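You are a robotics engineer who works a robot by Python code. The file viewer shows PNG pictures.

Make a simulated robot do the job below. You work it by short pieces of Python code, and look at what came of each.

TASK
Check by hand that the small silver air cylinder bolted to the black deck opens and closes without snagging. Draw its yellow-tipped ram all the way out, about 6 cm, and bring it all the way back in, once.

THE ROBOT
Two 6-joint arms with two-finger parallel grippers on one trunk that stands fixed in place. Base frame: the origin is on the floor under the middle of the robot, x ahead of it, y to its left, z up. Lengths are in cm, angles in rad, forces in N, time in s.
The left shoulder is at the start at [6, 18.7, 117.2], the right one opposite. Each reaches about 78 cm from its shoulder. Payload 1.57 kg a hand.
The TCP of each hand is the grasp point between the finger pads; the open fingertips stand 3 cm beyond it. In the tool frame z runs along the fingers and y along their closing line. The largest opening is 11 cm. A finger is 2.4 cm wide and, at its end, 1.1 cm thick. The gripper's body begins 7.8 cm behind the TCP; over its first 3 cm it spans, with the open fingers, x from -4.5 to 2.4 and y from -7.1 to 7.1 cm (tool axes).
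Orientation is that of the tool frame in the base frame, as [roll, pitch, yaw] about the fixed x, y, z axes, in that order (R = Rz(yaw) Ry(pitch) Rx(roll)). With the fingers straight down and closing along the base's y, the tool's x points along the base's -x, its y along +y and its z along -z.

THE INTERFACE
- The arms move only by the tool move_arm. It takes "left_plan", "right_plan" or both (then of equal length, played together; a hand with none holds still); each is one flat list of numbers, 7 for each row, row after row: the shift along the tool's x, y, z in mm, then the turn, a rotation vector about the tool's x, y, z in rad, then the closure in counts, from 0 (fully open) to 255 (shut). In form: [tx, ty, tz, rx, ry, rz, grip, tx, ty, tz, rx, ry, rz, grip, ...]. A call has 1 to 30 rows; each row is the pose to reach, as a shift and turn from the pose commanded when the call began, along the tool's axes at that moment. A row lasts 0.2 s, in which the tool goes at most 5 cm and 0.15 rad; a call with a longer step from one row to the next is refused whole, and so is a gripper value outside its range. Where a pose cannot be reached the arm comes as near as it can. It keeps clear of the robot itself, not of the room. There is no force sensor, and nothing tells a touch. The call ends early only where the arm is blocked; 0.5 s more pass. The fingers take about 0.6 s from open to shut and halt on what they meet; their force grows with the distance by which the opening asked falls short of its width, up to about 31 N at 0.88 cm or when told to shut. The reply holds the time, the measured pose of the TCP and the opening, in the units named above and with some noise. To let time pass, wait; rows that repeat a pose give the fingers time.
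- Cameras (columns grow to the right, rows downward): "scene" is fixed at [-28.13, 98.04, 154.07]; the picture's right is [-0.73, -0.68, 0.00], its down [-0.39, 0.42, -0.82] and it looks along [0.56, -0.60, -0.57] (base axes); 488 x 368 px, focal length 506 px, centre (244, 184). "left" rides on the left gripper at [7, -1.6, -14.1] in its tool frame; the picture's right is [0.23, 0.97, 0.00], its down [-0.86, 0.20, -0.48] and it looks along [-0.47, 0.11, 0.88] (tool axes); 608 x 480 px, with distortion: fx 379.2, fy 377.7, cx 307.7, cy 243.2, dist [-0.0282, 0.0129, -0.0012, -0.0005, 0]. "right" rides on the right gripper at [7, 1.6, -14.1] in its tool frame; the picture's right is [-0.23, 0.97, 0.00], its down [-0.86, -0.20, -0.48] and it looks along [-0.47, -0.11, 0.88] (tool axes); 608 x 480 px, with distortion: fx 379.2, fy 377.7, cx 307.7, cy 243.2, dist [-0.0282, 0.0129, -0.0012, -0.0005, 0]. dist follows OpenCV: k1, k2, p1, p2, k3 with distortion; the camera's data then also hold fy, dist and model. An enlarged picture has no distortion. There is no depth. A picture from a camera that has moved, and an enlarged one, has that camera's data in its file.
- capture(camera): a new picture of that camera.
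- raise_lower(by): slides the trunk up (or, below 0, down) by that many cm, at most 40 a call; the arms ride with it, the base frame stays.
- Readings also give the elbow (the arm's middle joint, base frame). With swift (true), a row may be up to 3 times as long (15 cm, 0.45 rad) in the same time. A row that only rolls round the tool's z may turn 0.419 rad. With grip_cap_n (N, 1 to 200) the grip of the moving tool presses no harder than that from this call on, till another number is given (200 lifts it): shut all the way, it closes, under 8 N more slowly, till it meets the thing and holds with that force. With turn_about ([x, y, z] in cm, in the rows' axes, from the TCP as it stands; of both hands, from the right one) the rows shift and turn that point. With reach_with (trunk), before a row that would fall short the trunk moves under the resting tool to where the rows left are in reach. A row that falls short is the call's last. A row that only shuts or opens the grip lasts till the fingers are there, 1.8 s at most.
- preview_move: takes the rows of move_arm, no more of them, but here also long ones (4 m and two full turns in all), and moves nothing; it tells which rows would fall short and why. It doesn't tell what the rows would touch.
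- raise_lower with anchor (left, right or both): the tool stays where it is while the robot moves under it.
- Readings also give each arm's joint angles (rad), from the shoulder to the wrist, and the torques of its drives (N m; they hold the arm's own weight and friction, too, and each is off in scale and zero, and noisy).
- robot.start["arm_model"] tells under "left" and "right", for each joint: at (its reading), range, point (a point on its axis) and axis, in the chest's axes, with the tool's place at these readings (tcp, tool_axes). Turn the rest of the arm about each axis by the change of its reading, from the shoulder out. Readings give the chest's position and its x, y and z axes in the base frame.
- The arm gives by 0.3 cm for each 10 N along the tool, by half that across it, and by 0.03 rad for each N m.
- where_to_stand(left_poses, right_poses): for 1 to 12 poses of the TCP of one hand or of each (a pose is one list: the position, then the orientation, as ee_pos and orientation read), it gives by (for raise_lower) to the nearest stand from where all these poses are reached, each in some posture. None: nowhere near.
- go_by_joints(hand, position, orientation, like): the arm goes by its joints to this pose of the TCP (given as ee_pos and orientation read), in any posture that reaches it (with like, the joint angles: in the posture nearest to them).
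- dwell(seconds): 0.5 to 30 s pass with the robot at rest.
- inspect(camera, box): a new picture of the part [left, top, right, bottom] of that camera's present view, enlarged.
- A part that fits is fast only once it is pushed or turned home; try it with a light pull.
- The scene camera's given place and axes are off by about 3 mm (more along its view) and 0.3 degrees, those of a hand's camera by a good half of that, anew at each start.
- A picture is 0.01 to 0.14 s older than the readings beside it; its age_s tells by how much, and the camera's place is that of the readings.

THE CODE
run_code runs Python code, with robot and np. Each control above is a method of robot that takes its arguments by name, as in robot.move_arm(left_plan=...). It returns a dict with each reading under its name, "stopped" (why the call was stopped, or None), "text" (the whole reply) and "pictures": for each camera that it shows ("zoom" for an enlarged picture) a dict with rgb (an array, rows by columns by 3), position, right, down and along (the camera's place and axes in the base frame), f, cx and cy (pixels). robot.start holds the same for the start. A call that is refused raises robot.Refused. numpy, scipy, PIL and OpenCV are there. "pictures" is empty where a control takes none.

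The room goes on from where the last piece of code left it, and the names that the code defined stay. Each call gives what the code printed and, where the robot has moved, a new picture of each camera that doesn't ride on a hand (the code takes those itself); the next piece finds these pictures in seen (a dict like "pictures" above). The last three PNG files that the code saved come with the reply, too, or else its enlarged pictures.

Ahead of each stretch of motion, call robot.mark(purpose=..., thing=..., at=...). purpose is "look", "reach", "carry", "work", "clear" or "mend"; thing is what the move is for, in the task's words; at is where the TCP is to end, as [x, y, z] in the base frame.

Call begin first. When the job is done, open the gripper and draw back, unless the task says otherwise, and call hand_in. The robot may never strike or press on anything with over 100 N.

Request:
begin()

```text
The code runs in /workdir/runs/start0.
t: 0.0
left_ee_pos: [17.11, 52.13, 103.07]
left_orientation: [-3.141, 0.001, 3.142]
left_opening: 11.0
left_joint angles: [1.25, 0.405, 0.0, 1.911, 0.0, 0.824, -1.25]
left_joint torques: [-0.16, -13.31, -0.51, -6.11, 0.17, 0.12, 0.05]
left_elbow: [10.45, 32.21, 142.19]
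right_ee_pos: [40.33, 5.24, 100.33]
right_orientation: [-3.141, 0.0, -3.141]
right_opening: 10.98
right_joint angles: [-0.606, 0.654, 0.0, 1.593, 0.0, 0.892, 0.606]
right_joint torques: [0.45, -17.5, -0.5, -3.08, 0.03, -0.01, -0.04]
right_elbow: [22.32, -7.06, 137.91]
trunk travel left (down, up): [-70.0, 29.0]
chest position: [0.07, 0.14, 117.19]
chest axes: [[1.0, 0.0, -0.0006], [0.0, 1.0, -0.0017], [0.0006, 0.0017, 1.0]]
at 0 s; pictures: scene
```

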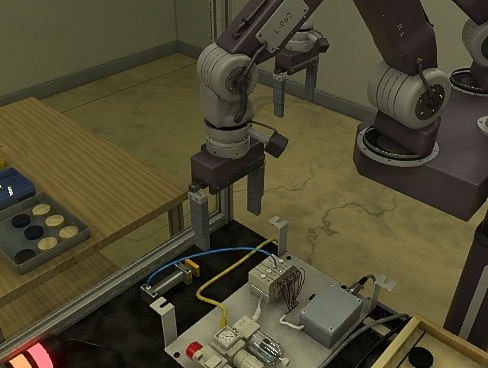

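```python
from PIL import Image
print({k:v for k,v in robot.start.items() if k not in ('pictures','text')})
r=robot.inspect(camera="scene", box=[125,235,225,315])
Image.fromarray(r['pictures']['zoom']['rgb']).save('z0.png')
z0=r['pictures']['zoom']
print({k:v for k,v in z0.items() if k!='rgb'}, z0['rgb'].shape)
l=robot.capture(camera="left"); L0=l['pictures']['left']
rr=robot.capture(camera="right"); R0=rr['pictures']['right']
Image.fromarray(L0['rgb']).save('l0.png');Image.fromarray(R0['rgb']).save('r0.png')
print({k:v for k,v in L0.items() if k!='rgb'})
print({k:v for k,v in R0.items() if k!='rgb'})
```

```text
{'stopped': None, 't': 0.0, 'left_ee_pos': [17.11, 52.13, 103.07], 'left_orientation': [-3.141, 0.001, 3.142], 'left_opening': 11.0, 'left_joint angles': [1.25, 0.405, 0.0, 1.911, 0.0, 0.824, -1.25], 'left_joint torques': [-0.16, -13.31, -0.51, -6.11, 0.17, 0.12, 0.05], 'left_elbow': [10.45, 32.21, 142.19], 'right_ee_pos': [40.33, 5.24, 100.33], 'right_orientation': [-3.141, 0.0, -3.141], 'right_opening': 10.98, 'right_joint angles': [-0.606, 0.654, 0.0, 1.593, 0.0, 0.892, 0.606], 'right_joint torques': [0.45, -17.5, -0.5, -3.08, 0.03, -0.01, -0.04], 'right_elbow': [22.32, -7.06, 137.91], 'trunk travel left (down, up)': [-70.0, 29.0], 'chest position': [0.07, 0.14, 117.19], 'chest axes': [[1.0, 0.0, -0.0006], [0.0, 1.0, -0.0017], [0.0006, 0.0017, 1.0]], 'arm_model': {'left': {'at': [1.24913, 0.40544, 0.0, 1.91114, -0.00052, 0.82397, -1.24896], 'range': [[-2.25147, 2.25147], [-0.31416, 2.70526], [0.0, 0.0], [0.03491, 2.56563], [-2.86234, 2.86234], [-0.95993, 2.00713], [-3.00197, 3.00197]], 'point': [[5.94, 18.56, -9.93], [5.93, 18.54, 0.07], [7.0, 21.74, 7.95], [10.45, 32.1, 25.03], [13.04, 39.86, 22.04], [17.01, 51.79, 10.47], [17.02, 51.81, 3.47]], 'axis': [[-0.0006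, -0.0017, 1.0], [-0.9487, 0.3161, 0.0], [0.0, 0.0, 0.0], [-0.9487, 0.3161, 0.0], [-0.2326, -0.6981, 0.6772], [-0.9486, 0.3164, 0.0004], [-0.0005, -0.0029, 1.0]], 'slides': [False, False, False, False, False, False, False], 'tcp': [17.02, 51.86, -13.83], 'tool_axes': [[-1.0, 0.0001, -0.0005], [0.0001, 1.0, 0.0029], [0.0005, 0.0029, -1.0]]}, 'right': {'at': [-0.60633, 0.65502, 0.0, 1.59366, 0.0007, 0.89274, 0.60598], 'range': [[-2.25147, 2.25147], [-0.31416, 2.70526], [0.0, 0.0], [0.03491, 2.56563], [-2.86234, 2.86234], [-0.95993, 2.00713], [-3.00197, 3.00197]], 'point': [[5.94, -18.92, -9.99], [5.93, -18.93, 0.0], [10.22, -15.97, 6.81], [22.4, -7.54, 20.65], [29.27, -2.77, 18.22], [40.21, 4.83, 7.53], [40.22, 4.85, 0.53]], 'axis': [[0.0006, 0.0017, -1.0], [-0.5699, 0.8217, 0.001], [0.0, 0.0, 0.0], [-0.5699, 0.8217, 0.001], [0.6404, 0.4449, -0.626], [-0.5696, 0.8219, 0.0015], [0.0005, 0.0022, -1.0]], 'slides': [False, False, False, False, False, False, False], 'tcp': [40.22, 4.89, -16.77], 'tool_axes': [[-1.0, 0.0, -0.0005], [0.0, 1.0, 0.0022], [0.0005, 0.0022, -1.0]]}}}
{'position': array([-28.13,  98.04, 154.07]), 'right': array([-0.7349, -0.6782,  0.    ]), 'down': array([-0.3884,  0.4209, -0.8198]), 'along': array([ 0.556 , -0.6024, -0.5727]), 'f': 2325.5, 'cx': 561.4, 'cy': -234.6, 'age_s': 0.035} (368, 488, 3)
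{'position': array([ 10.2 ,  50.41, 117.2 ]), 'right': array([-2.273e-01,  9.739e-01,  7.000e-04]), 'down': array([0.8549, 0.1992, 0.4789]), 'along': array([ 0.4663,  0.1095, -0.8778]), 'f': 379.2, 'cx': 307.7, 'cy': 243.2, 'fy': 377.7, 'dist': array([-0.0282,  0.0129, -0.0012, -0.0005,  0.    ]), 'model': 'radial', 'age_s': 0.02}
{'position': array([ 33.34,   6.87, 114.49]), 'right': array([ 0.2258,  0.9741, -0.001 ]), 'down': array([ 0.8558, -0.1979,  0.4779]), 'along': array([ 0.4654, -0.1088, -0.8784]), 'f': 379.2, 'cx': 307.7, 'cy': 243.2, 'fy': 377.7, 'dist': array([-0.0282,  0.0129, -0.0012, -0.0005,  0.    ]), 'model': 'radial', 'age_s': 0.043}
at 0 s; pictures: z0.png, l0.png, r0.png
```

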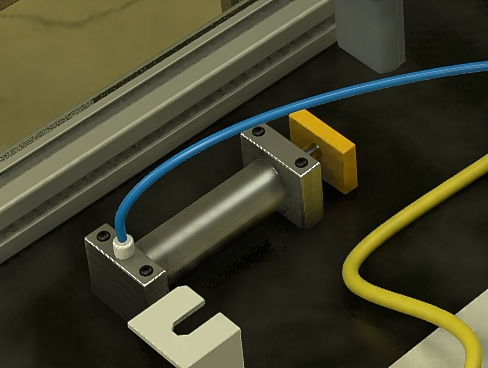

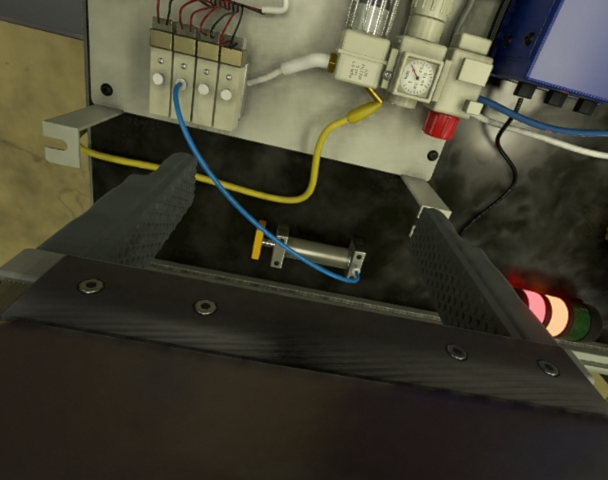

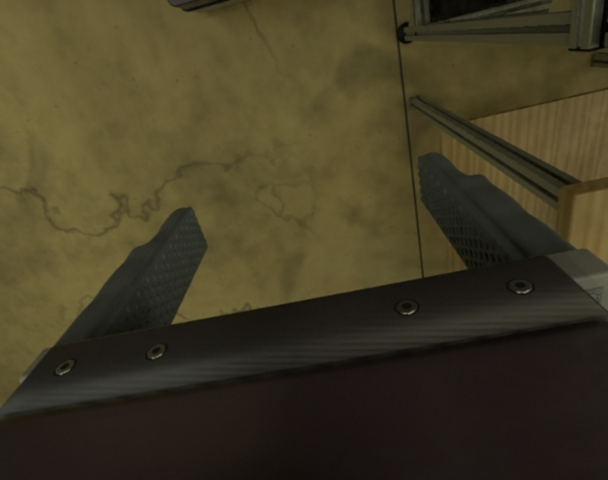

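```python
r=robot.inspect(camera="left", box=[230,190,380,308])
zl=r['pictures']['zoom']; Image.fromarray(zl['rgb']).save('zl.png')
print({k:v for k,v in zl.items() if k!='rgb'}, zl['rgb'].shape)
r=robot.inspect(camera="scene", box=[160,240,220,285])
z1=r['pictures']['zoom']; Image.fromarray(z1['rgb']).resize((976,736),Image.LANCZOS).save('z1.png')
print({k:v for k,v in z1.items() if k!='rgb'}, z1['rgb'].shape)
r=robot.inspect(camera="scene", box=[110,170,370,368])
z2=r['pictures']['zoom']; Image.fromarray(z2['rgb']).resize((976,736),Image.LANCZOS).save('z2.png')
print({k:v for k,v in z2.items() if k!='rgb'}, z2['rgb'].shape)
```

```text
{'position': array([ 10.2 ,  50.41, 117.2 ]), 'right': array([-2.273e-01,  9.739e-01,  7.000e-04]), 'down': array([0.8549, 0.1992, 0.4789]), 'along': array([ 0.4663,  0.1095, -0.8778]), 'f': 1533.0, 'cx': 314.8, 'cy': 216.2, 'age_s': 0.02} (480, 608, 3)
{'position': array([-28.13,  98.04, 154.07]), 'right': array([-0.7349, -0.6782,  0.    ]), 'down': array([-0.3884,  0.4209, -0.8198]), 'along': array([ 0.556 , -0.6024, -0.5727]), 'f': 4111.7, 'cx': 683.2, 'cy': -454.5, 'age_s': 0.035} (368, 488, 3)
{'position': array([-28.13,  98.04, 154.07]), 'right': array([-0.7349, -0.6782,  0.    ]), 'down': array([-0.3884,  0.4209, -0.8198]), 'along': array([ 0.556 , -0.6024, -0.5727]), 'f': 939.6, 'cx': 251.4, 'cy': 26.0, 'age_s': 0.035} (368, 488, 3)
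at 0 s; pictures: zl.png, z1.png, z2.png
```

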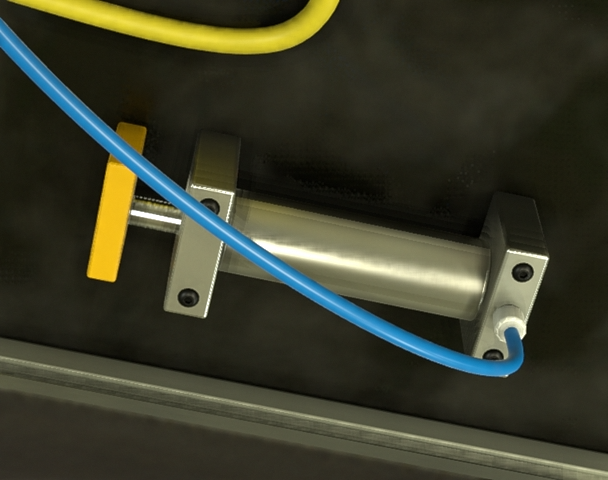

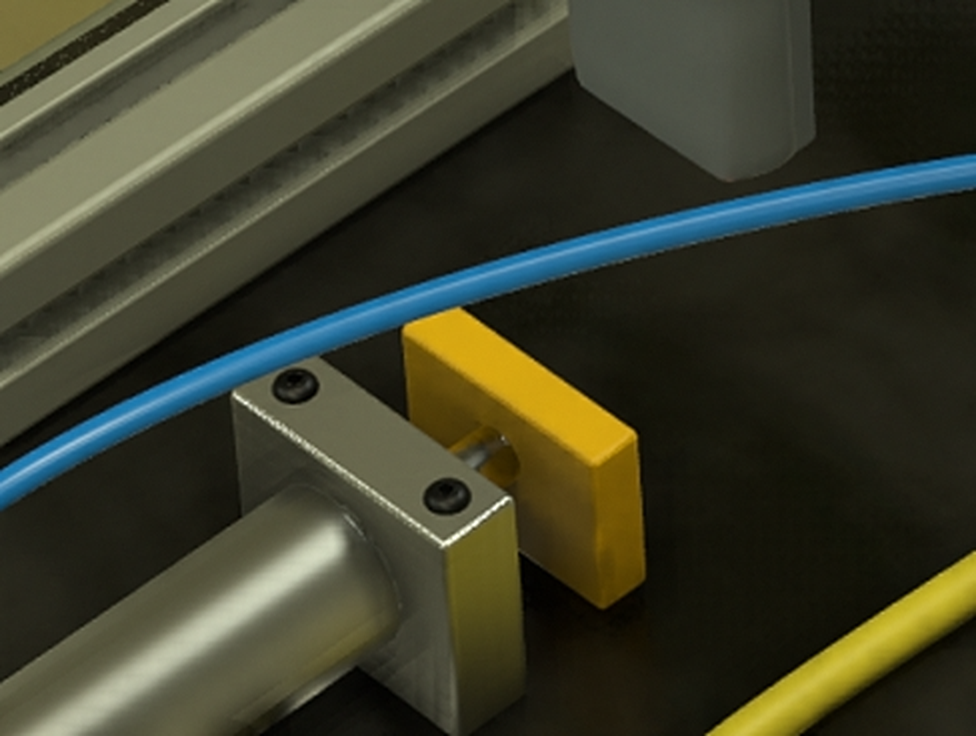

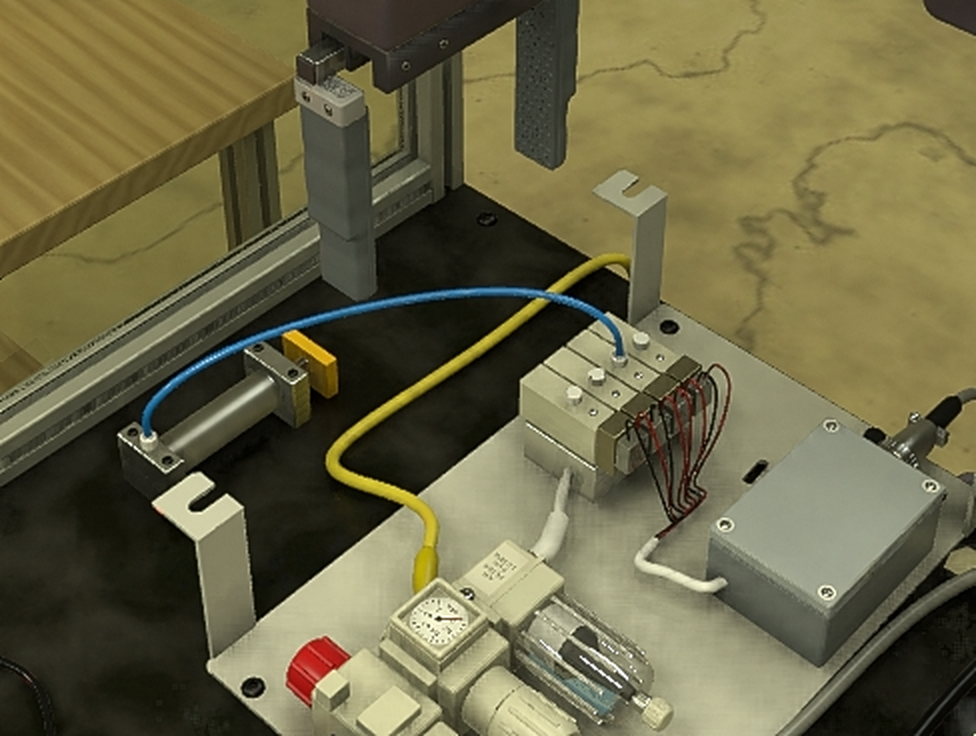

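```python
import cv2
def ray(c,u,v):
    if 'dist' in c:
        K=np.array([[c['f'],0,c['cx']],[0,c['fy'],c['cy']],[0,0,1]])
        x,y=cv2.undistortPoints(np.array([[[u,v]]],float),K,np.array(c['dist']))[0,0]
    else:
        x,y=(u-c['cx'])/c['f'],(v-c['cy'])/c['f']
    d=np.array(c['along'])+x*np.array(c['right'])+y*np.array(c['down'])
    return np.array(c['position'],float),d/np.linalg.norm(d)
def tri(*rs):
    A=np.zeros((3,3));b=np.zeros(3)
    for o,d in rs:
        M=np.eye(3)-np.outer(d,d);A+=M;b+=M@o
    p=np.linalg.solve(A,b)
    return p,[round(float(np.linalg.norm(np.cross(p-o,d))),2) for o,d in rs]
def proj(c,p):
    q=np.array(p,float)-c['position']
    x,y,z=q@c['right'],q@c['down'],q@c['along']
    if 'dist' in c:
        K=np.array([[c['f'],0,c['cx']],[0,c['fy'],c['cy']],[0,0,1]])
        return cv2.projectPoints(np.array([[x,y,z]]),np.zeros(3),np.zeros(3),K,np.array(c['dist']))[0][0,0]
    return np.array([c['cx']+c['f']*x/z,c['cy']+c['f']*y/z])
def onz(r,z):
    o,d=r;return o+d*(z-o[2])/d[2]
np.set_printoptions(precision=2,suppress=True)
h=lambda u,v:((u-.5)/2,(v-.5)/2)
for n,a,b in [('f+x',ray(z1,*h(296,385)),ray(zl,188,297)),('f-x',ray(z1,*h(447,496)),ray(zl,210,207)),
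 ('r+x',ray(z0,103,236),ray(zl,492,356)),('r-x',ray(z0,146,270),ray(zl,522,271)),
 ('y+x+y',ray(z1,*h(403,328)),ray(zl,114,281)),('y+x-y',ray(z1,*h(460,307)),ray(zl,87,277)),
 ('y-x-y bottom',ray(z1,*h(645,578)),ray(zl,119,123)),('y-x+y bottom',ray(z1,*h(603,609)),ray(zl,146,127)),
 ('valve',ray(z2,*h(619,358)),ray(L0,180,85)),
 ]:
    print(n,*tri(a,b))
Image.fromarray(zl['rgb'][100:340,60:280]).resize((880,960),Image.LANCZOS).save('a.png')
# hose
def hose(c):
    im=c['rgb'].astype(int)
    m=(im[...,2]>im[...,0]+50)&(im[...,1]>im[...,0]+30)
    return m
ms=hose(z2); ml=hose(L0)
S=[]
for u in range(80,305,6):
    v=np.where(ms[120:220,u])[0]
    if len(v): S.append((u,v.mean()+120))
Lp=[]
for v in range(95,280):
    u=np.where(ml[v,160:345])[0]
    if len(u): Lp.append((u.mean()+160,v))
Lr=[ray(L0,*p) for p in Lp]
H=[]
for s in S:
    a=ray(z2,*s)
    best=min((tri(a,b) for b in Lr),key=lambda t:t[1][0])
    H.append(best[0]);print(np.round(s),best)
```

```text
f+x [32.26 52.09 82.06] [0.18, 0.18]
f-x [29.39 52.13 82.11] [0.18, 0.18]
r+x [32.31 60.63 82.  ] [0.22, 0.22]
r-x [29.46 60.63 82.06] [0.21, 0.21]
y+x+y [32.61 50.05 81.39] [0.17, 0.17]
y+x-y [32.53 49.28 81.37] [0.05, 0.05]
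y-x-y bottom [29.1  49.33 78.86] [0.16, 0.16]
y-x+y bottom [29.05 50.08 78.9 ] [0.17, 0.17]
valve [15.82 41.31 84.61] [0.12, 0.12]
[ 80. 196.] (array([31.56, 59.04, 84.08]), [0.32, 0.32])
[ 86. 192.] (array([30.84, 58.76, 85.12]), [0.27, 0.27])
[ 92. 187.] (array([30.15, 58.48, 86.09]), [0.2, 0.2])
[ 98. 183.] (array([29.49, 58.22, 86.98]), [0.12, 0.12])
[104. 180.] (array([28.87, 57.98, 87.74]), [0.0, 0.0])
[110. 176.] (array([28.38, 57.57, 88.26]), [0.0, 0.0])
[116. 174.] (array([28.31, 56.85, 88.12]), [0.01, 0.01])
[122. 171.] (array([27.95, 56.36, 88.44]), [0.02, 0.02])
[128. 168.] (array([27.74, 55.75, 88.49]), [0.02, 0.02])
[134. 166.] (array([27.67, 55.  , 88.26]), [0.02, 0.02])
[140. 164.] (array([27.33, 54.5 , 88.42]), [0.0, 0.0])
[146. 162.] (array([27.05, 53.94, 88.56]), [0.01, 0.01])
[152. 160.] (array([26.81, 53.34, 88.5 ]), [0.0, 0.0])
[158. 159.] (array([26.6 , 52.71, 88.4 ]), [0.0, 0.0])
[164. 158.] (array([26.26, 52.2 , 88.48]), [0.0, 0.0])
[170. 156.] (array([25.93, 51.66, 88.58]), [0.01, 0.01])
[176. 154.] (array([25.65, 51.12, 88.55]), [0.02, 0.02])
[182. 154.] (array([25.4 , 50.5 , 88.41]), [0.0, 0.0])
[188. 152.] (array([24.88, 50.14, 88.77]), [0.01, 0.01])
[194. 150.] (array([24.74, 49.41, 88.48]), [0.01, 0.01])
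[200. 150.] (array([24.31, 48.97, 88.6 ]), [0.01, 0.01])
[206. 148.] (array([23.96, 48.45, 88.61]), [0.01, 0.01])
[212. 148.] (array([23.6 , 47.95, 88.63]), [0.01, 0.01])
[218. 146.] (array([23.16, 47.53, 88.77]), [0.01, 0.01])
[224. 146.] (array([22.84, 46.97, 88.59]), [0.0, 0.0])
[230. 146.] (array([22.38, 46.53, 88.71]), [0.02, 0.02])
[236. 146.] (array([22.05, 45.98, 88.54]), [0.02, 0.02])
[242. 146.] (array([21.58, 45.61, 88.6 ]), [0.0, 0.0])
[248. 146.] (array([21.12, 45.17, 88.58]), [0.02, 0.02])
[254. 146.] (array([20.72, 44.72, 88.53]), [0.0, 0.0])
[260. 146.] (array([20.26, 44.29, 88.52]), [0.01, 0.01])
[266. 146.] (array([19.74, 43.95, 88.62]), [0.0, 0.0])
[272. 146.] (array([19.28, 43.57, 88.52]), [0.02, 0.02])
[278. 148.] (array([18.82, 43.16, 88.25]), [0.02, 0.02])
[284. 150.] (array([18.27, 42.8 , 88.13]), [0.01, 0.01])
[290. 152.] (array([17.76, 42.47, 87.96]), [0.01, 0.01])
[296. 155.] (array([17.23, 42.11, 87.63]), [0.0, 0.0])
[302. 160.] (array([16.68, 41.74, 87.09]), [0.02, 0.02])
at 0 s; pictures: a.png
```

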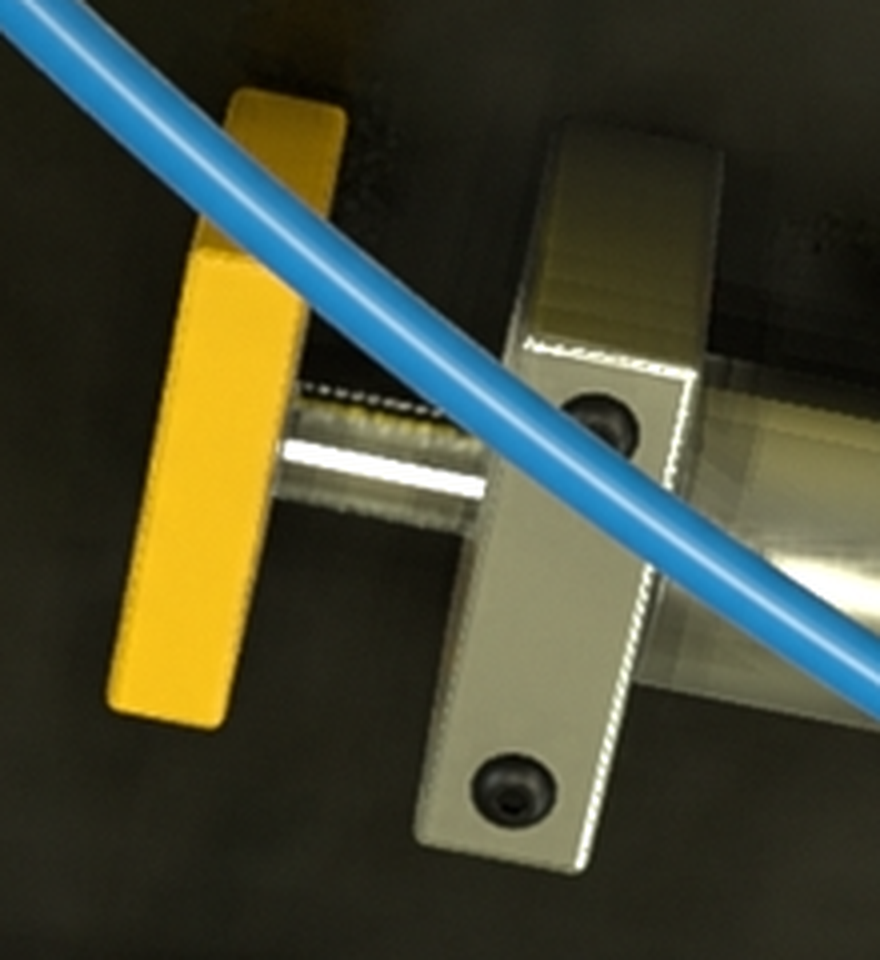

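```python
r=robot.inspect(camera="scene", box=[130,100,310,260])
z3=r['pictures']['zoom']; Image.fromarray(z3['rgb']).resize((976,736),Image.LANCZOS).save('z3.png')
r=robot.inspect(camera="scene", box=[0,0,300,368])
z4=r['pictures']['zoom']; Image.fromarray(z4['rgb']).resize((976,736),Image.LANCZOS).save('z4.png')
r=robot.inspect(camera="right", box=[380,0,608,300])
z5=r['pictures']['zoom']; Image.fromarray(z5['rgb']).save('z5.png')
# deck height: bottom corner of the front block
print(tri(ray(z0,306,230),ray(zl,240,137)))
for z in (77.7,78,78.3):
    print(z,[onz(ray(z1,*h(u,v)),z) for u,v in [(0,445),(570,68)]], [onz(ray(zl,u,v),z) for u,v in [(0,337),(607,455)]], onz(ray(z2,*h(463,185)),z))
```

```text
(array([28.8 , 52.67, 78.82]), [0.17, 0.17])
77.7 [array([38.16, 52.67, 77.7 ]), array([38.1 , 42.57, 77.7 ])] [array([37.48, 46.89, 77.7 ]), array([37.55, 66.45, 77.7 ])] [37.81 30.43 77.7 ]
78 [array([37.9 , 52.85, 78.  ]), array([37.84, 42.79, 78.  ])] [array([37.28, 46.92, 78.  ]), array([37.35, 66.33, 78.  ])] [37.55 30.7  78.  ]
78.3 [array([37.64, 53.03, 78.3 ]), array([37.58, 43.  , 78.3 ])] [array([37.07, 46.95, 78.3 ]), array([37.14, 66.21, 78.3 ])] [37.29 30.96 78.3 ]
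at 0 s; pictures: z3.png, z4.png, z5.png
```

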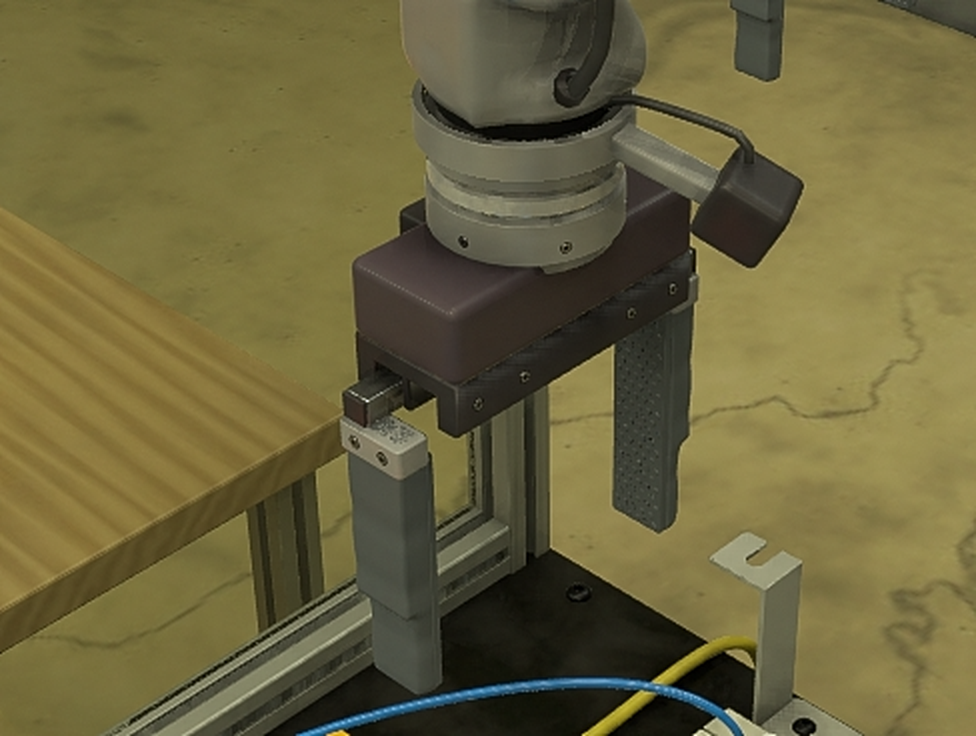

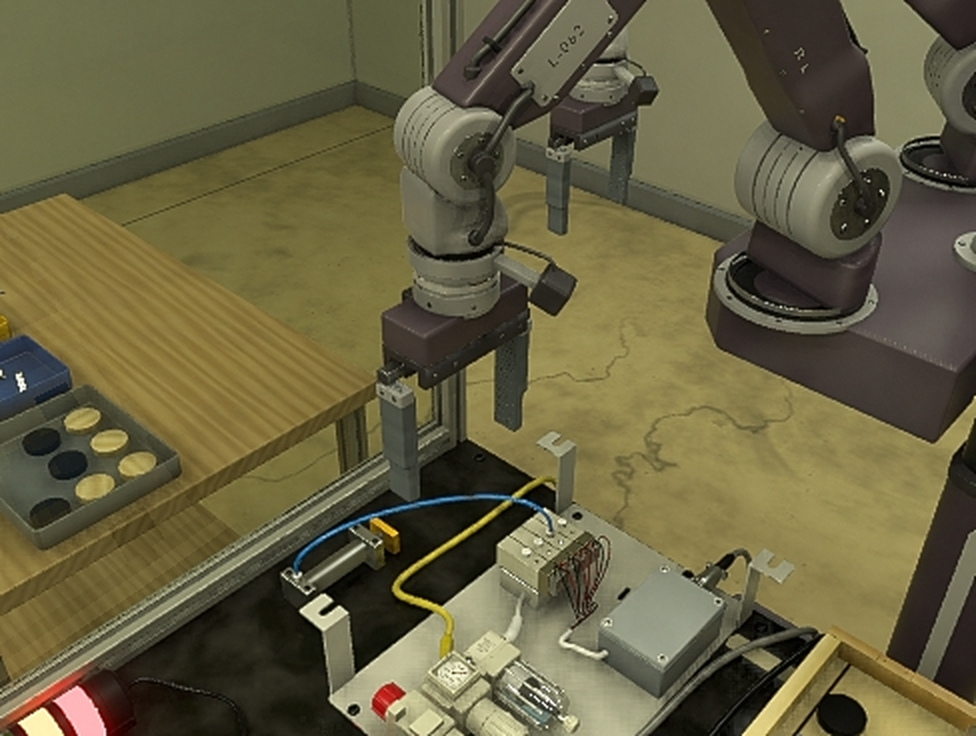

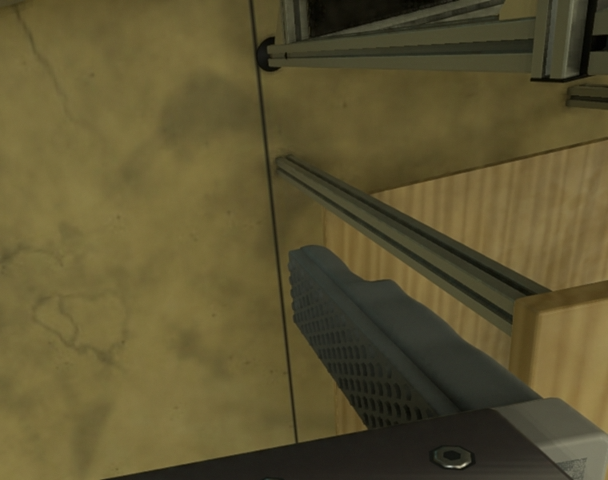

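```python
from scipy.spatial.transform import Rotation as Rot
print('body corners',[onz(ray(z3,*h(u,v)),110.87) for u,v in [(455,437),(692,300)]])
cmdP=np.array(robot.start['left_ee_pos']); cmdR=Rot.from_euler('xyz',robot.start['left_orientation'])
def rows(poses):
    out=[]
    for p,R,g in poses:
        out+=list(cmdR.inv().apply(np.array(p)-cmdP)*10)+list((cmdR.inv()*R).as_rotvec())+[float(g)]
    return [float(x) for x in out]
def go(poses,**kw):
    global cmdP,cmdR
    r=robot.move_arm(left_plan=rows(poses),**kw)
    cmdP=np.array(poses[-1][0],float);cmdR=poses[-1][1]
    print('stopped',r['stopped'],'t',r['t'],'cmd',cmdP,'pos',r['left_ee_pos'],r['left_orientation'],'open',r['left_opening'],'\n tq',r['left_joint torques'],'q',r['left_joint angles'])
    return r
Rdown=Rot.from_matrix(np.diag([-1.,1,-1]))
Rg=Rot.from_euler('z',-np.pi/2)*Rdown
print(Rg.as_matrix())
ss=lambda t:(lambda t:t*t*(3-2*t))(np.clip(t,0,1))
B=[cmdP.copy(),np.array([28,49.5,103.]),np.array([30.85,48.7,103.]),np.array([30.85,48.7,97.]),np.array([30.85,48.9,87.])]
from math import comb
bez=lambda B,s:sum(comb(len(B)-1,i)*s**i*(1-s)**(len(B)-1-i)*b for i,b in enumerate(B))
N=20;P=[]
fr=np.cumsum([.5,.85]+[1]*9+[.85,.5,.2]);fr/=fr[-1]
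for i in range(1,N+1):
    s=ss(i/N);f=fr[min(i-1,len(fr)-1)]
    P.append((bez(B,s),Rot.from_euler('z',-np.pi/2*f)*Rdown,round(130*min(1,i/10))))
    print(P[-1][0],round(f*90),P[-1][2])
print(robot.preview_move(left_plan=rows(P))['text'])
```

```text
body corners [array([ 15.27,  57.69, 110.87]), array([ 14.99,  46.61, 110.87])]
[[-0.  1.  0.]
 [ 1.  0.  0.]
 [ 0.  0. -1.]]
[ 17.42  52.05 103.07] 4 13
[ 18.29  51.84 103.06] 10 26
[ 19.58  51.53 103.05] 18 39
[ 21.14  51.15 103.02] 25 52
[ 22.82  50.74 102.95] 33 65
[ 24.47  50.33 102.8 ] 40 78
[ 26.    49.95 102.53] 48 91
[ 27.34  49.61 102.09] 56 104
[ 28.43  49.34 101.42] 63 117
[ 29.28  49.13 100.5 ] 71 130
[29.9  48.98 99.32] 78 130
[30.32 48.88 97.88] 85 130
[30.58 48.83 96.24] 88 130
[30.73 48.81 94.46] 90 130
[30.81 48.81 92.64] 90 130
[30.84 48.83 90.89] 90 130
[30.85 48.86 89.34] 90 130
[30.85 48.88 88.1 ] 90 130
[30.85 48.89 87.29] 90 130
[30.85 48.9  87.  ] 90 130
every row is in reach
at 0 s; pictures: scene
```

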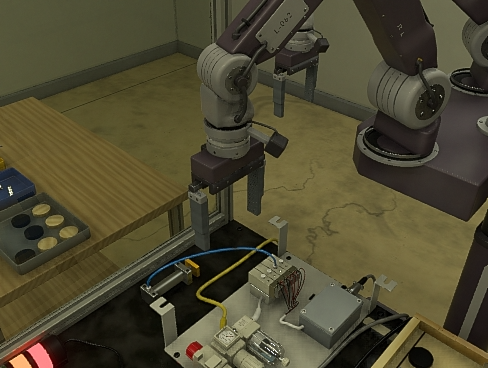

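```python
robot.mark(purpose="reach",thing="yellow-tipped ram of the air cylinder",at=[30.85,48.9,87.0])
r=go(P)
L1=robot.capture(camera="left")['pictures']['left'];Image.fromarray(L1['rgb']).save('l1.png')
zl1=robot.inspect(camera="left",box=[190,130,430,320])['pictures']['zoom'];Image.fromarray(zl1['rgb']).resize((1216,960),Image.LANCZOS).save('zl1.png')
zs1=robot.inspect(camera="scene",box=[140,205,250,295])['pictures']['zoom'];Image.fromarray(zs1['rgb']).resize((976,736),Image.LANCZOS).save('zs1.png')
print({k:v for k,v in zl1.items() if k!='rgb'})
```

```text
stopped None t 5.0 cmd [30.85 48.9  87.  ] pos [30.83, 48.77, 87.09] [-3.14, 0.0, 1.572] open 5.42 
 tq [0.07, -17.67, -0.85, -4.23, 0.14, 0.0, 0.02] q [0.88, 0.895, 0.0, 1.778, -0.002, 0.466, -2.45]
{'position': array([ 29.09,  55.73, 101.2 ]), 'right': array([ 0.97,  0.23, -0.  ]), 'down': array([ 0.2 , -0.86,  0.48]), 'along': array([ 0.11, -0.47, -0.88]), 'f': 949.8, 'cx': 297.9, 'cy': 285.7, 'age_s': 0.02}
at 5 s; pictures: scene, l1.png, zl1.png, zs1.png
```

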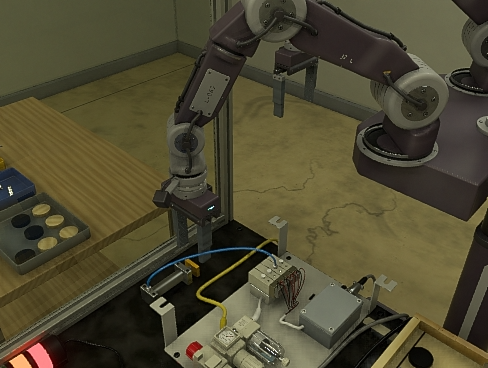

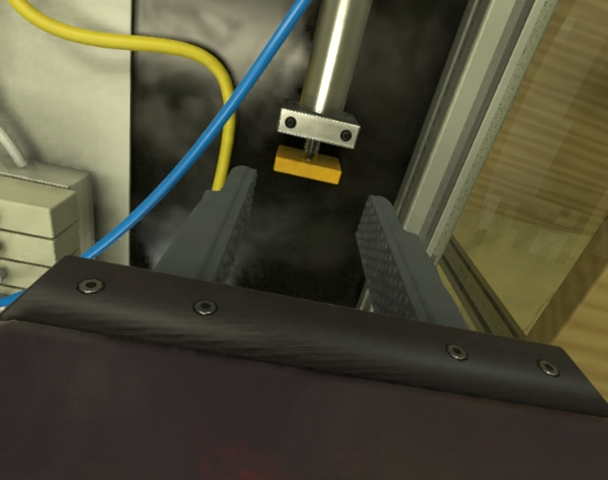

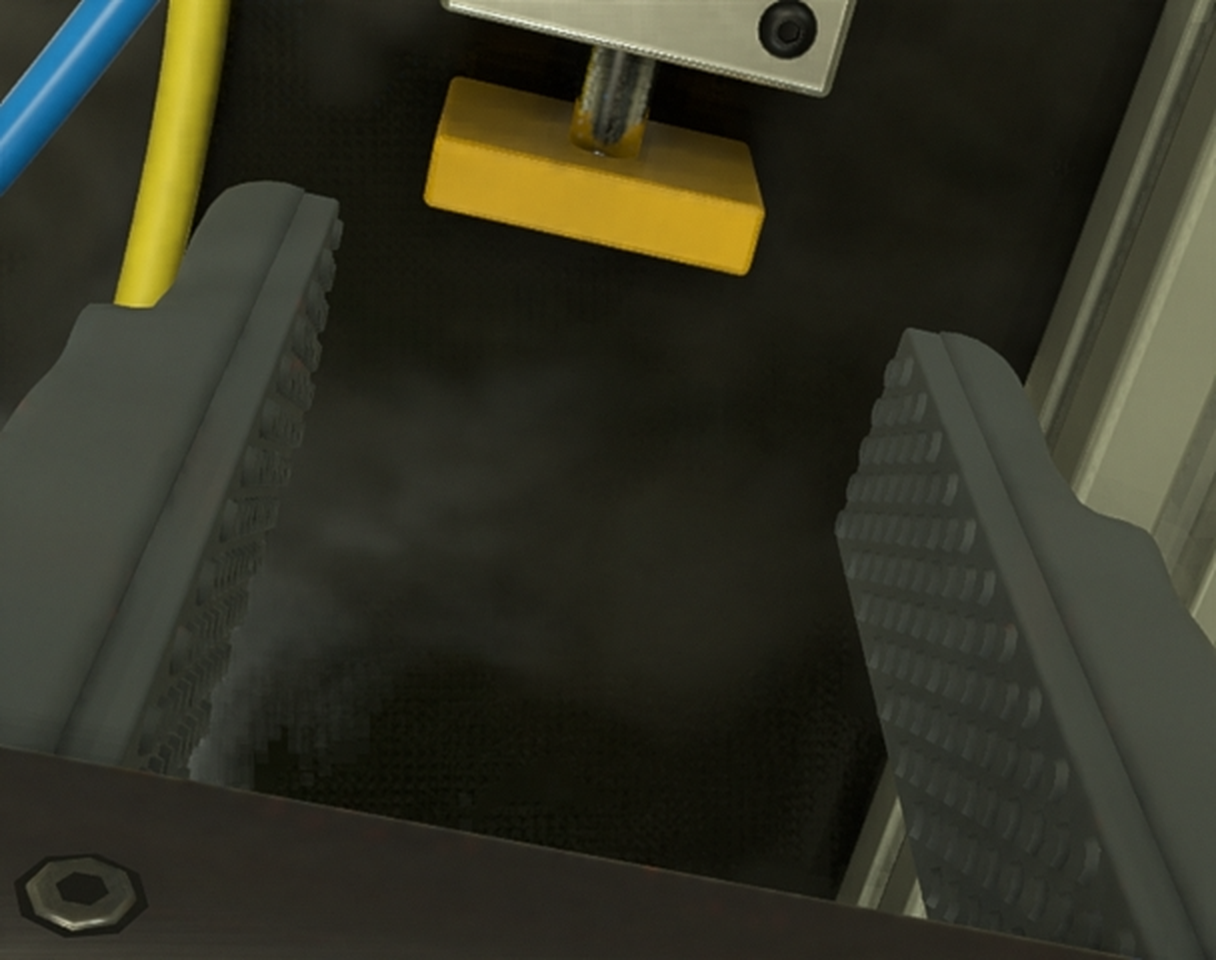

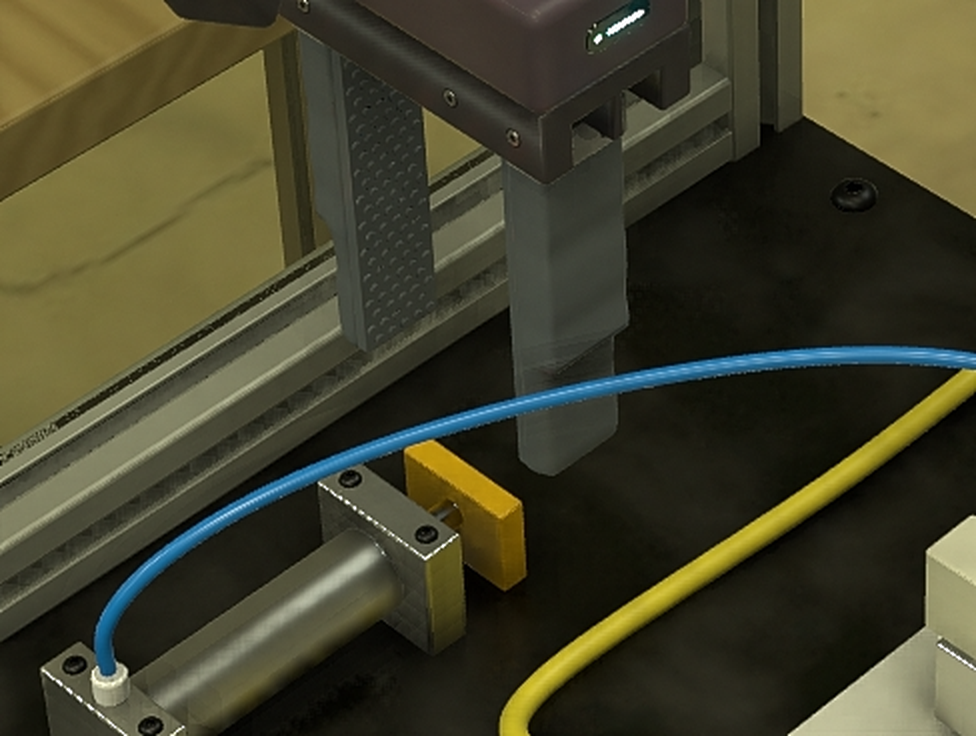

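```python
q4=lambda u,v:(60+(u-1.5)/4,100+(v-1.5)/4)
print('plate -x-y top',tri(ray(zl1,*h(424,203)),ray(zl,*q4(192,248))), tri(ray(zl1,*h(424,203)),ray(z1,*h(638,432))))
print('plate +x-y top',tri(ray(zl1,*h(746,277)),ray(zl,*q4(106,712))), tri(ray(zl1,*h(746,277)),ray(z1,*h(460,306))))
print('plate +x+y top',tri(ray(zl1,*h(765,207)),ray(zl,*q4(222,731))), tri(ray(zl1,*h(765,207)),ray(z1,*h(402,328))))
print('plate -x+y bot',tri(ray(zl1,*h(453,76)),ray(zl,*q4(348,108))), tri(ray(zl1,*h(453,76)),ray(z1,*h(603,610))))
print('screw +x',tri(ray(zl1,*h(788,30)),ray(zl,*q4(514,793))), tri(ray(zl1,*h(788,30)),ray(z1,*h(296,385))))
print('fingertip corners',[onz(ray(zl1,*h(u,v)),84.09) for u,v in [(338,200),(908,328),(836,528)]])
print('block front top corner',onz(ray(zl1,*h(826,97)),81.9))
print('axis from zl', [onz(ray(zl,*p),82.05) for p in [(188,297),(210,207),(492,356),(522,271)]])
print('axis from scene', [onz(ray(zs1,*h(*p)),82.05) for p in [(350,478),(426,534),(74,664),(151,725)]])
print('rail from L1',[onz(ray(L1,*p),78.3) for p in [(467,0),(396,205)]], 'sheet',[onz(ray(L1,*p),78.5) for p in [(130,0),(131,260)]])
zl1b=robot.inspect(camera="left",box=[230,0,420,150])['pictures']['zoom'];Image.fromarray(zl1b['rgb']).resize((1216,960),Image.LANCZOS).save('zl1b.png')
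```

```text
plate -x-y top (array([28.7 , 49.28, 81.68]), [0.03, 0.03]) (array([28.75, 49.56, 82.02]), [0.15, 0.15])
plate +x-y top (array([32.22, 49.29, 81.78]), [0.03, 0.03]) (array([32.26, 49.41, 81.76]), [0.12, 0.12])
plate +x+y top (array([32.22, 50.07, 81.75]), [0.03, 0.03]) (array([32.23, 50.33, 82.06]), [0.16, 0.16])
plate -x+y bot (array([28.69, 50.04, 79.22]), [0.01, 0.01]) (array([28.77, 50.28, 79.45]), [0.18, 0.18])
screw +x (array([31.85, 52.04, 82.41]), [0.01, 0.01]) (array([31.91, 52.26, 82.63]), [0.2, 0.2])
fingertip corners [array([27.96, 49.95, 84.09]), array([33.48, 49.93, 84.09]), array([33.42, 47.7 , 84.09])]
block front top corner [32.48 51.39 81.9 ]
axis from zl [array([32.06, 52.04, 82.05]), array([29.23, 52.08, 82.05]), array([32.03, 60.53, 82.05]), array([29.24, 60.55, 82.05])]
axis from scene [array([32.54, 52.06, 82.05]), array([29.69, 52.09, 82.05]), array([32.59, 60.62, 82.05]), array([29.74, 60.61, 82.05])]
rail from L1 [array([36.64, 59.33, 78.3 ]), array([36.85, 47.67, 78.3 ])] sheet [array([19.87, 55.43, 78.5 ]), array([20.07, 39.58, 78.5 ])]
at 5 s; pictures: zl1b.png
```

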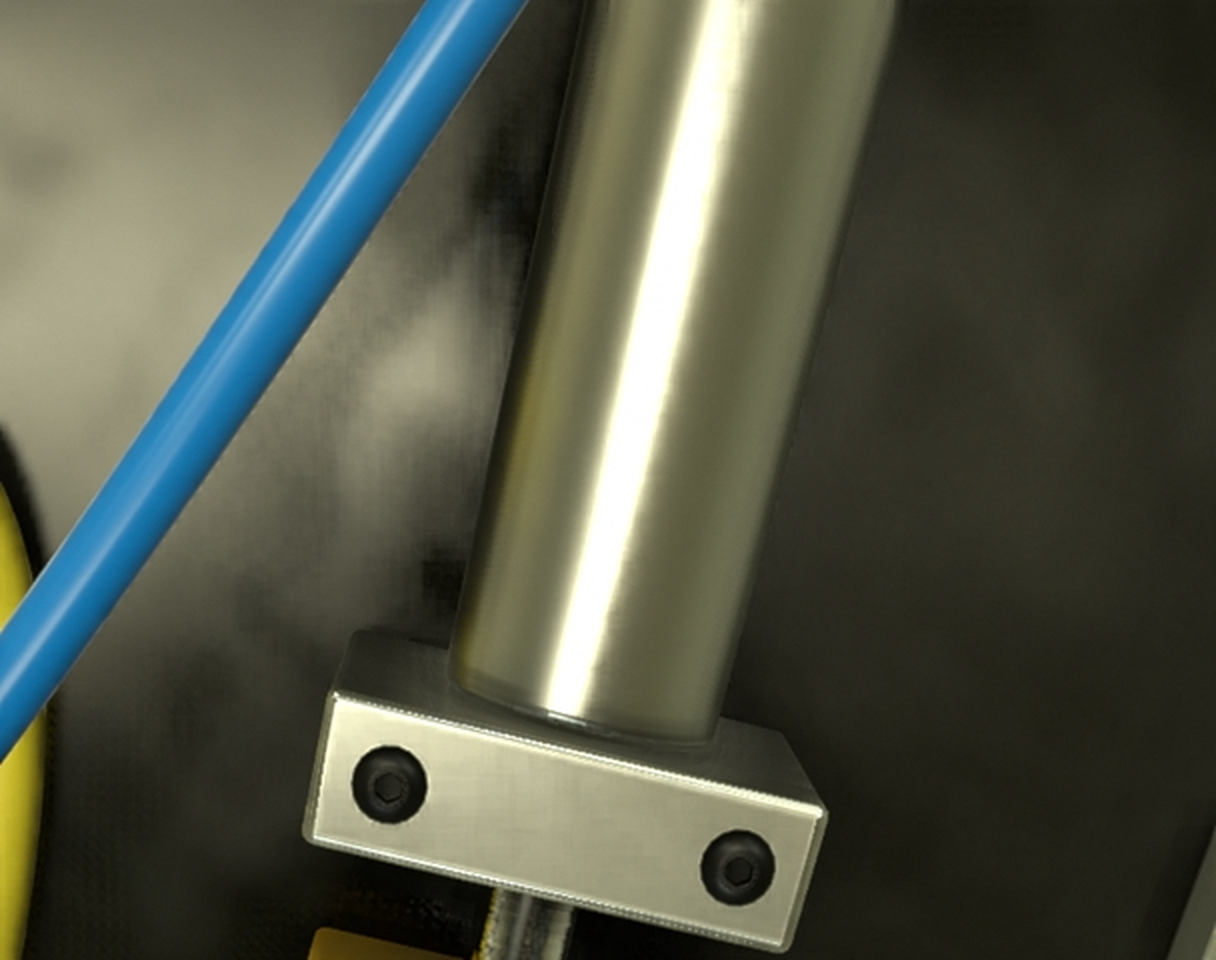

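```python
G=np.array([30.57,49.7,82.7])
robot.mark(purpose="reach",thing="yellow-tipped ram of the air cylinder",at=list(map(float,G)))
p0=cmdP.copy();P=[]
for i in range(1,7):
    s=ss(i/6);t=ss(i/4)
    P.append((np.r_[p0[:2]+(G-p0)[:2]*t,p0[2]+(G-p0)[2]*s],Rg,130))
P.append((G,Rg,255))
r=go(P)
def look(tag):
    L=robot.capture(camera="left")['pictures']['left'];Image.fromarray(L['rgb']).save('l.png')
    a=robot.inspect(camera="left",box=[180,40,450,280])['pictures']['zoom'];Image.fromarray(a['rgb']).resize((1216,960),Image.LANCZOS).save('zl_%s.png'%tag)
    b=robot.inspect(camera="scene",box=[150,220,250,295])['pictures']['zoom'];Image.fromarray(b['rgb']).resize((976,736),Image.LANCZOS).save('zs_%s.png'%tag)
    return L,a,b
V_g=look('g')
```

```text
stopped None t 7.5 cmd [30.57 49.7  82.7 ] pos [30.51, 49.72, 82.78] [-3.138, 0.002, 1.57] open 3.59 
 tq [-0.12, -17.3, -0.57, -4.36, 0.14, -0.05, 0.02] q [0.901, 1.033, 0.0, 1.698, 0.002, 0.41, -2.475]
at 8 s; pictures: scene, l.png, zl_g.png, zs_g.png
```

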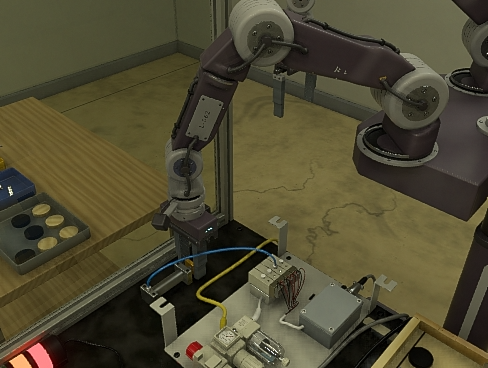

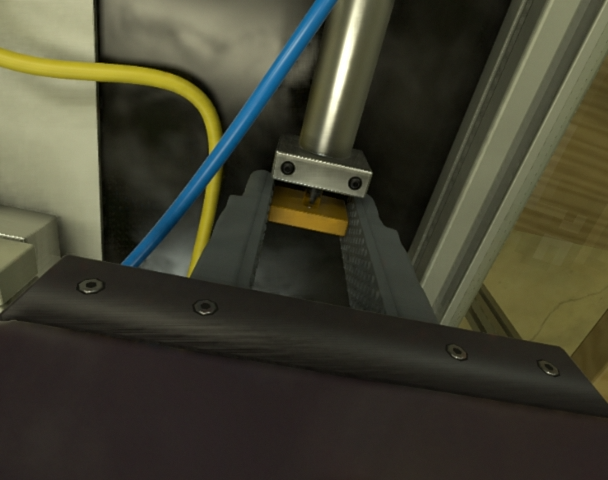

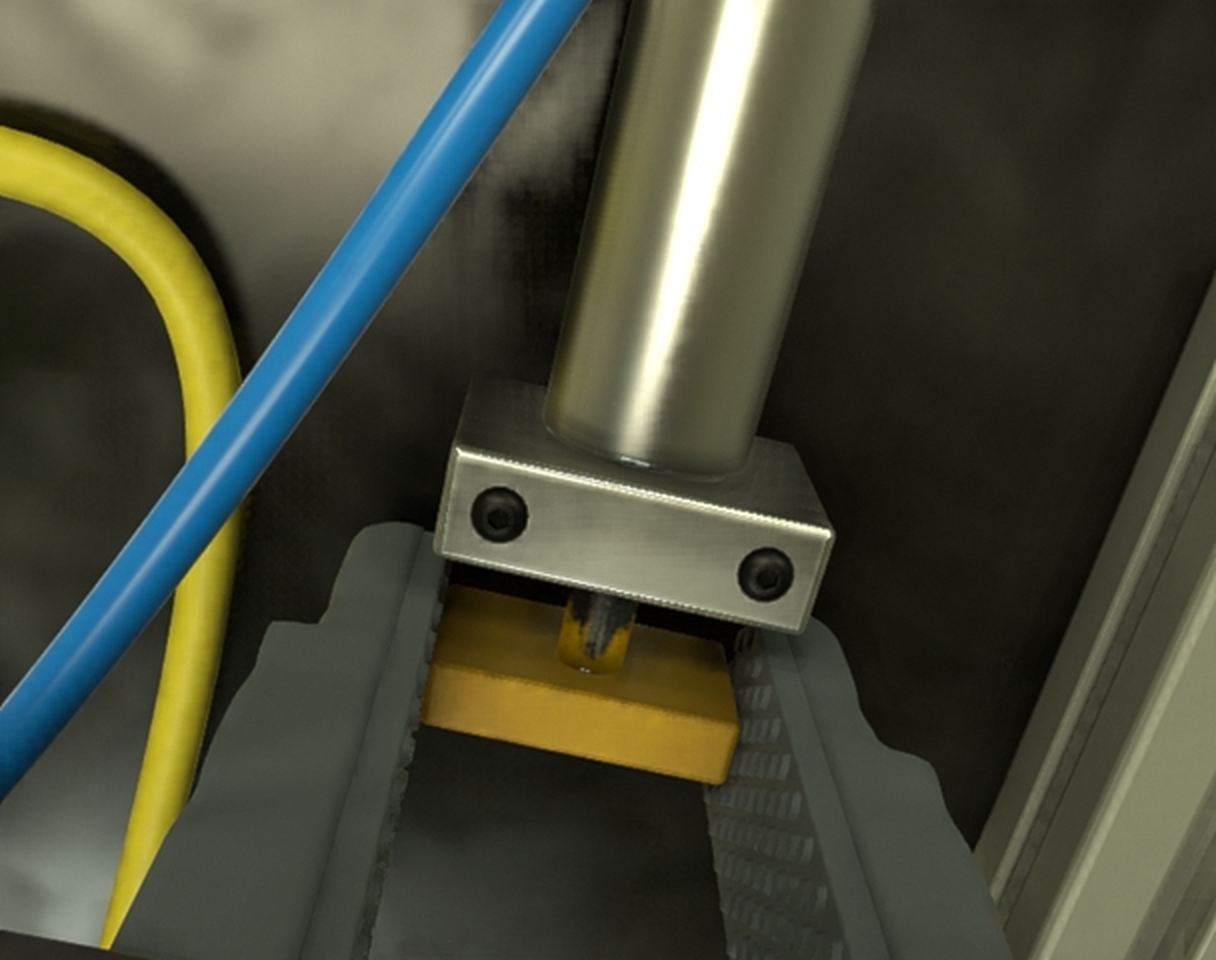

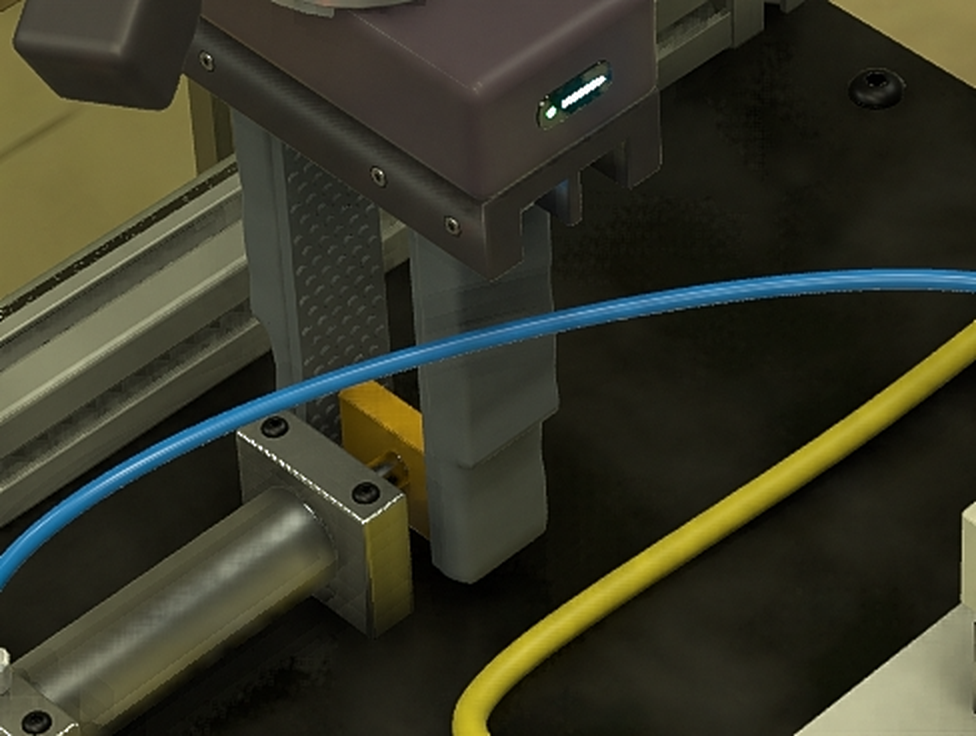

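```python
E=G+[0,-6.0,0]
robot.mark(purpose="work",thing="yellow-tipped ram of the air cylinder",at=list(map(float,E)))
P=[(G+(E-G)*ss(i/14),Rg,255) for i in range(1,15)]
r=go(P)
V_o=look('o')
```

```text
stopped None t 10.8 cmd [30.57 43.7  82.7 ] pos [30.48, 44.18, 82.8] [3.141, -0.012, 1.569] open 3.61 
 tq [-4.96, -14.86, -0.68, 0.73, 0.57, 2.45, 0.18] q [0.794, 0.96, 0.0, 1.932, -0.037, 0.239, -2.33]
at 11 s; pictures: scene, l.png, zl_o.png, zs_o.png
```

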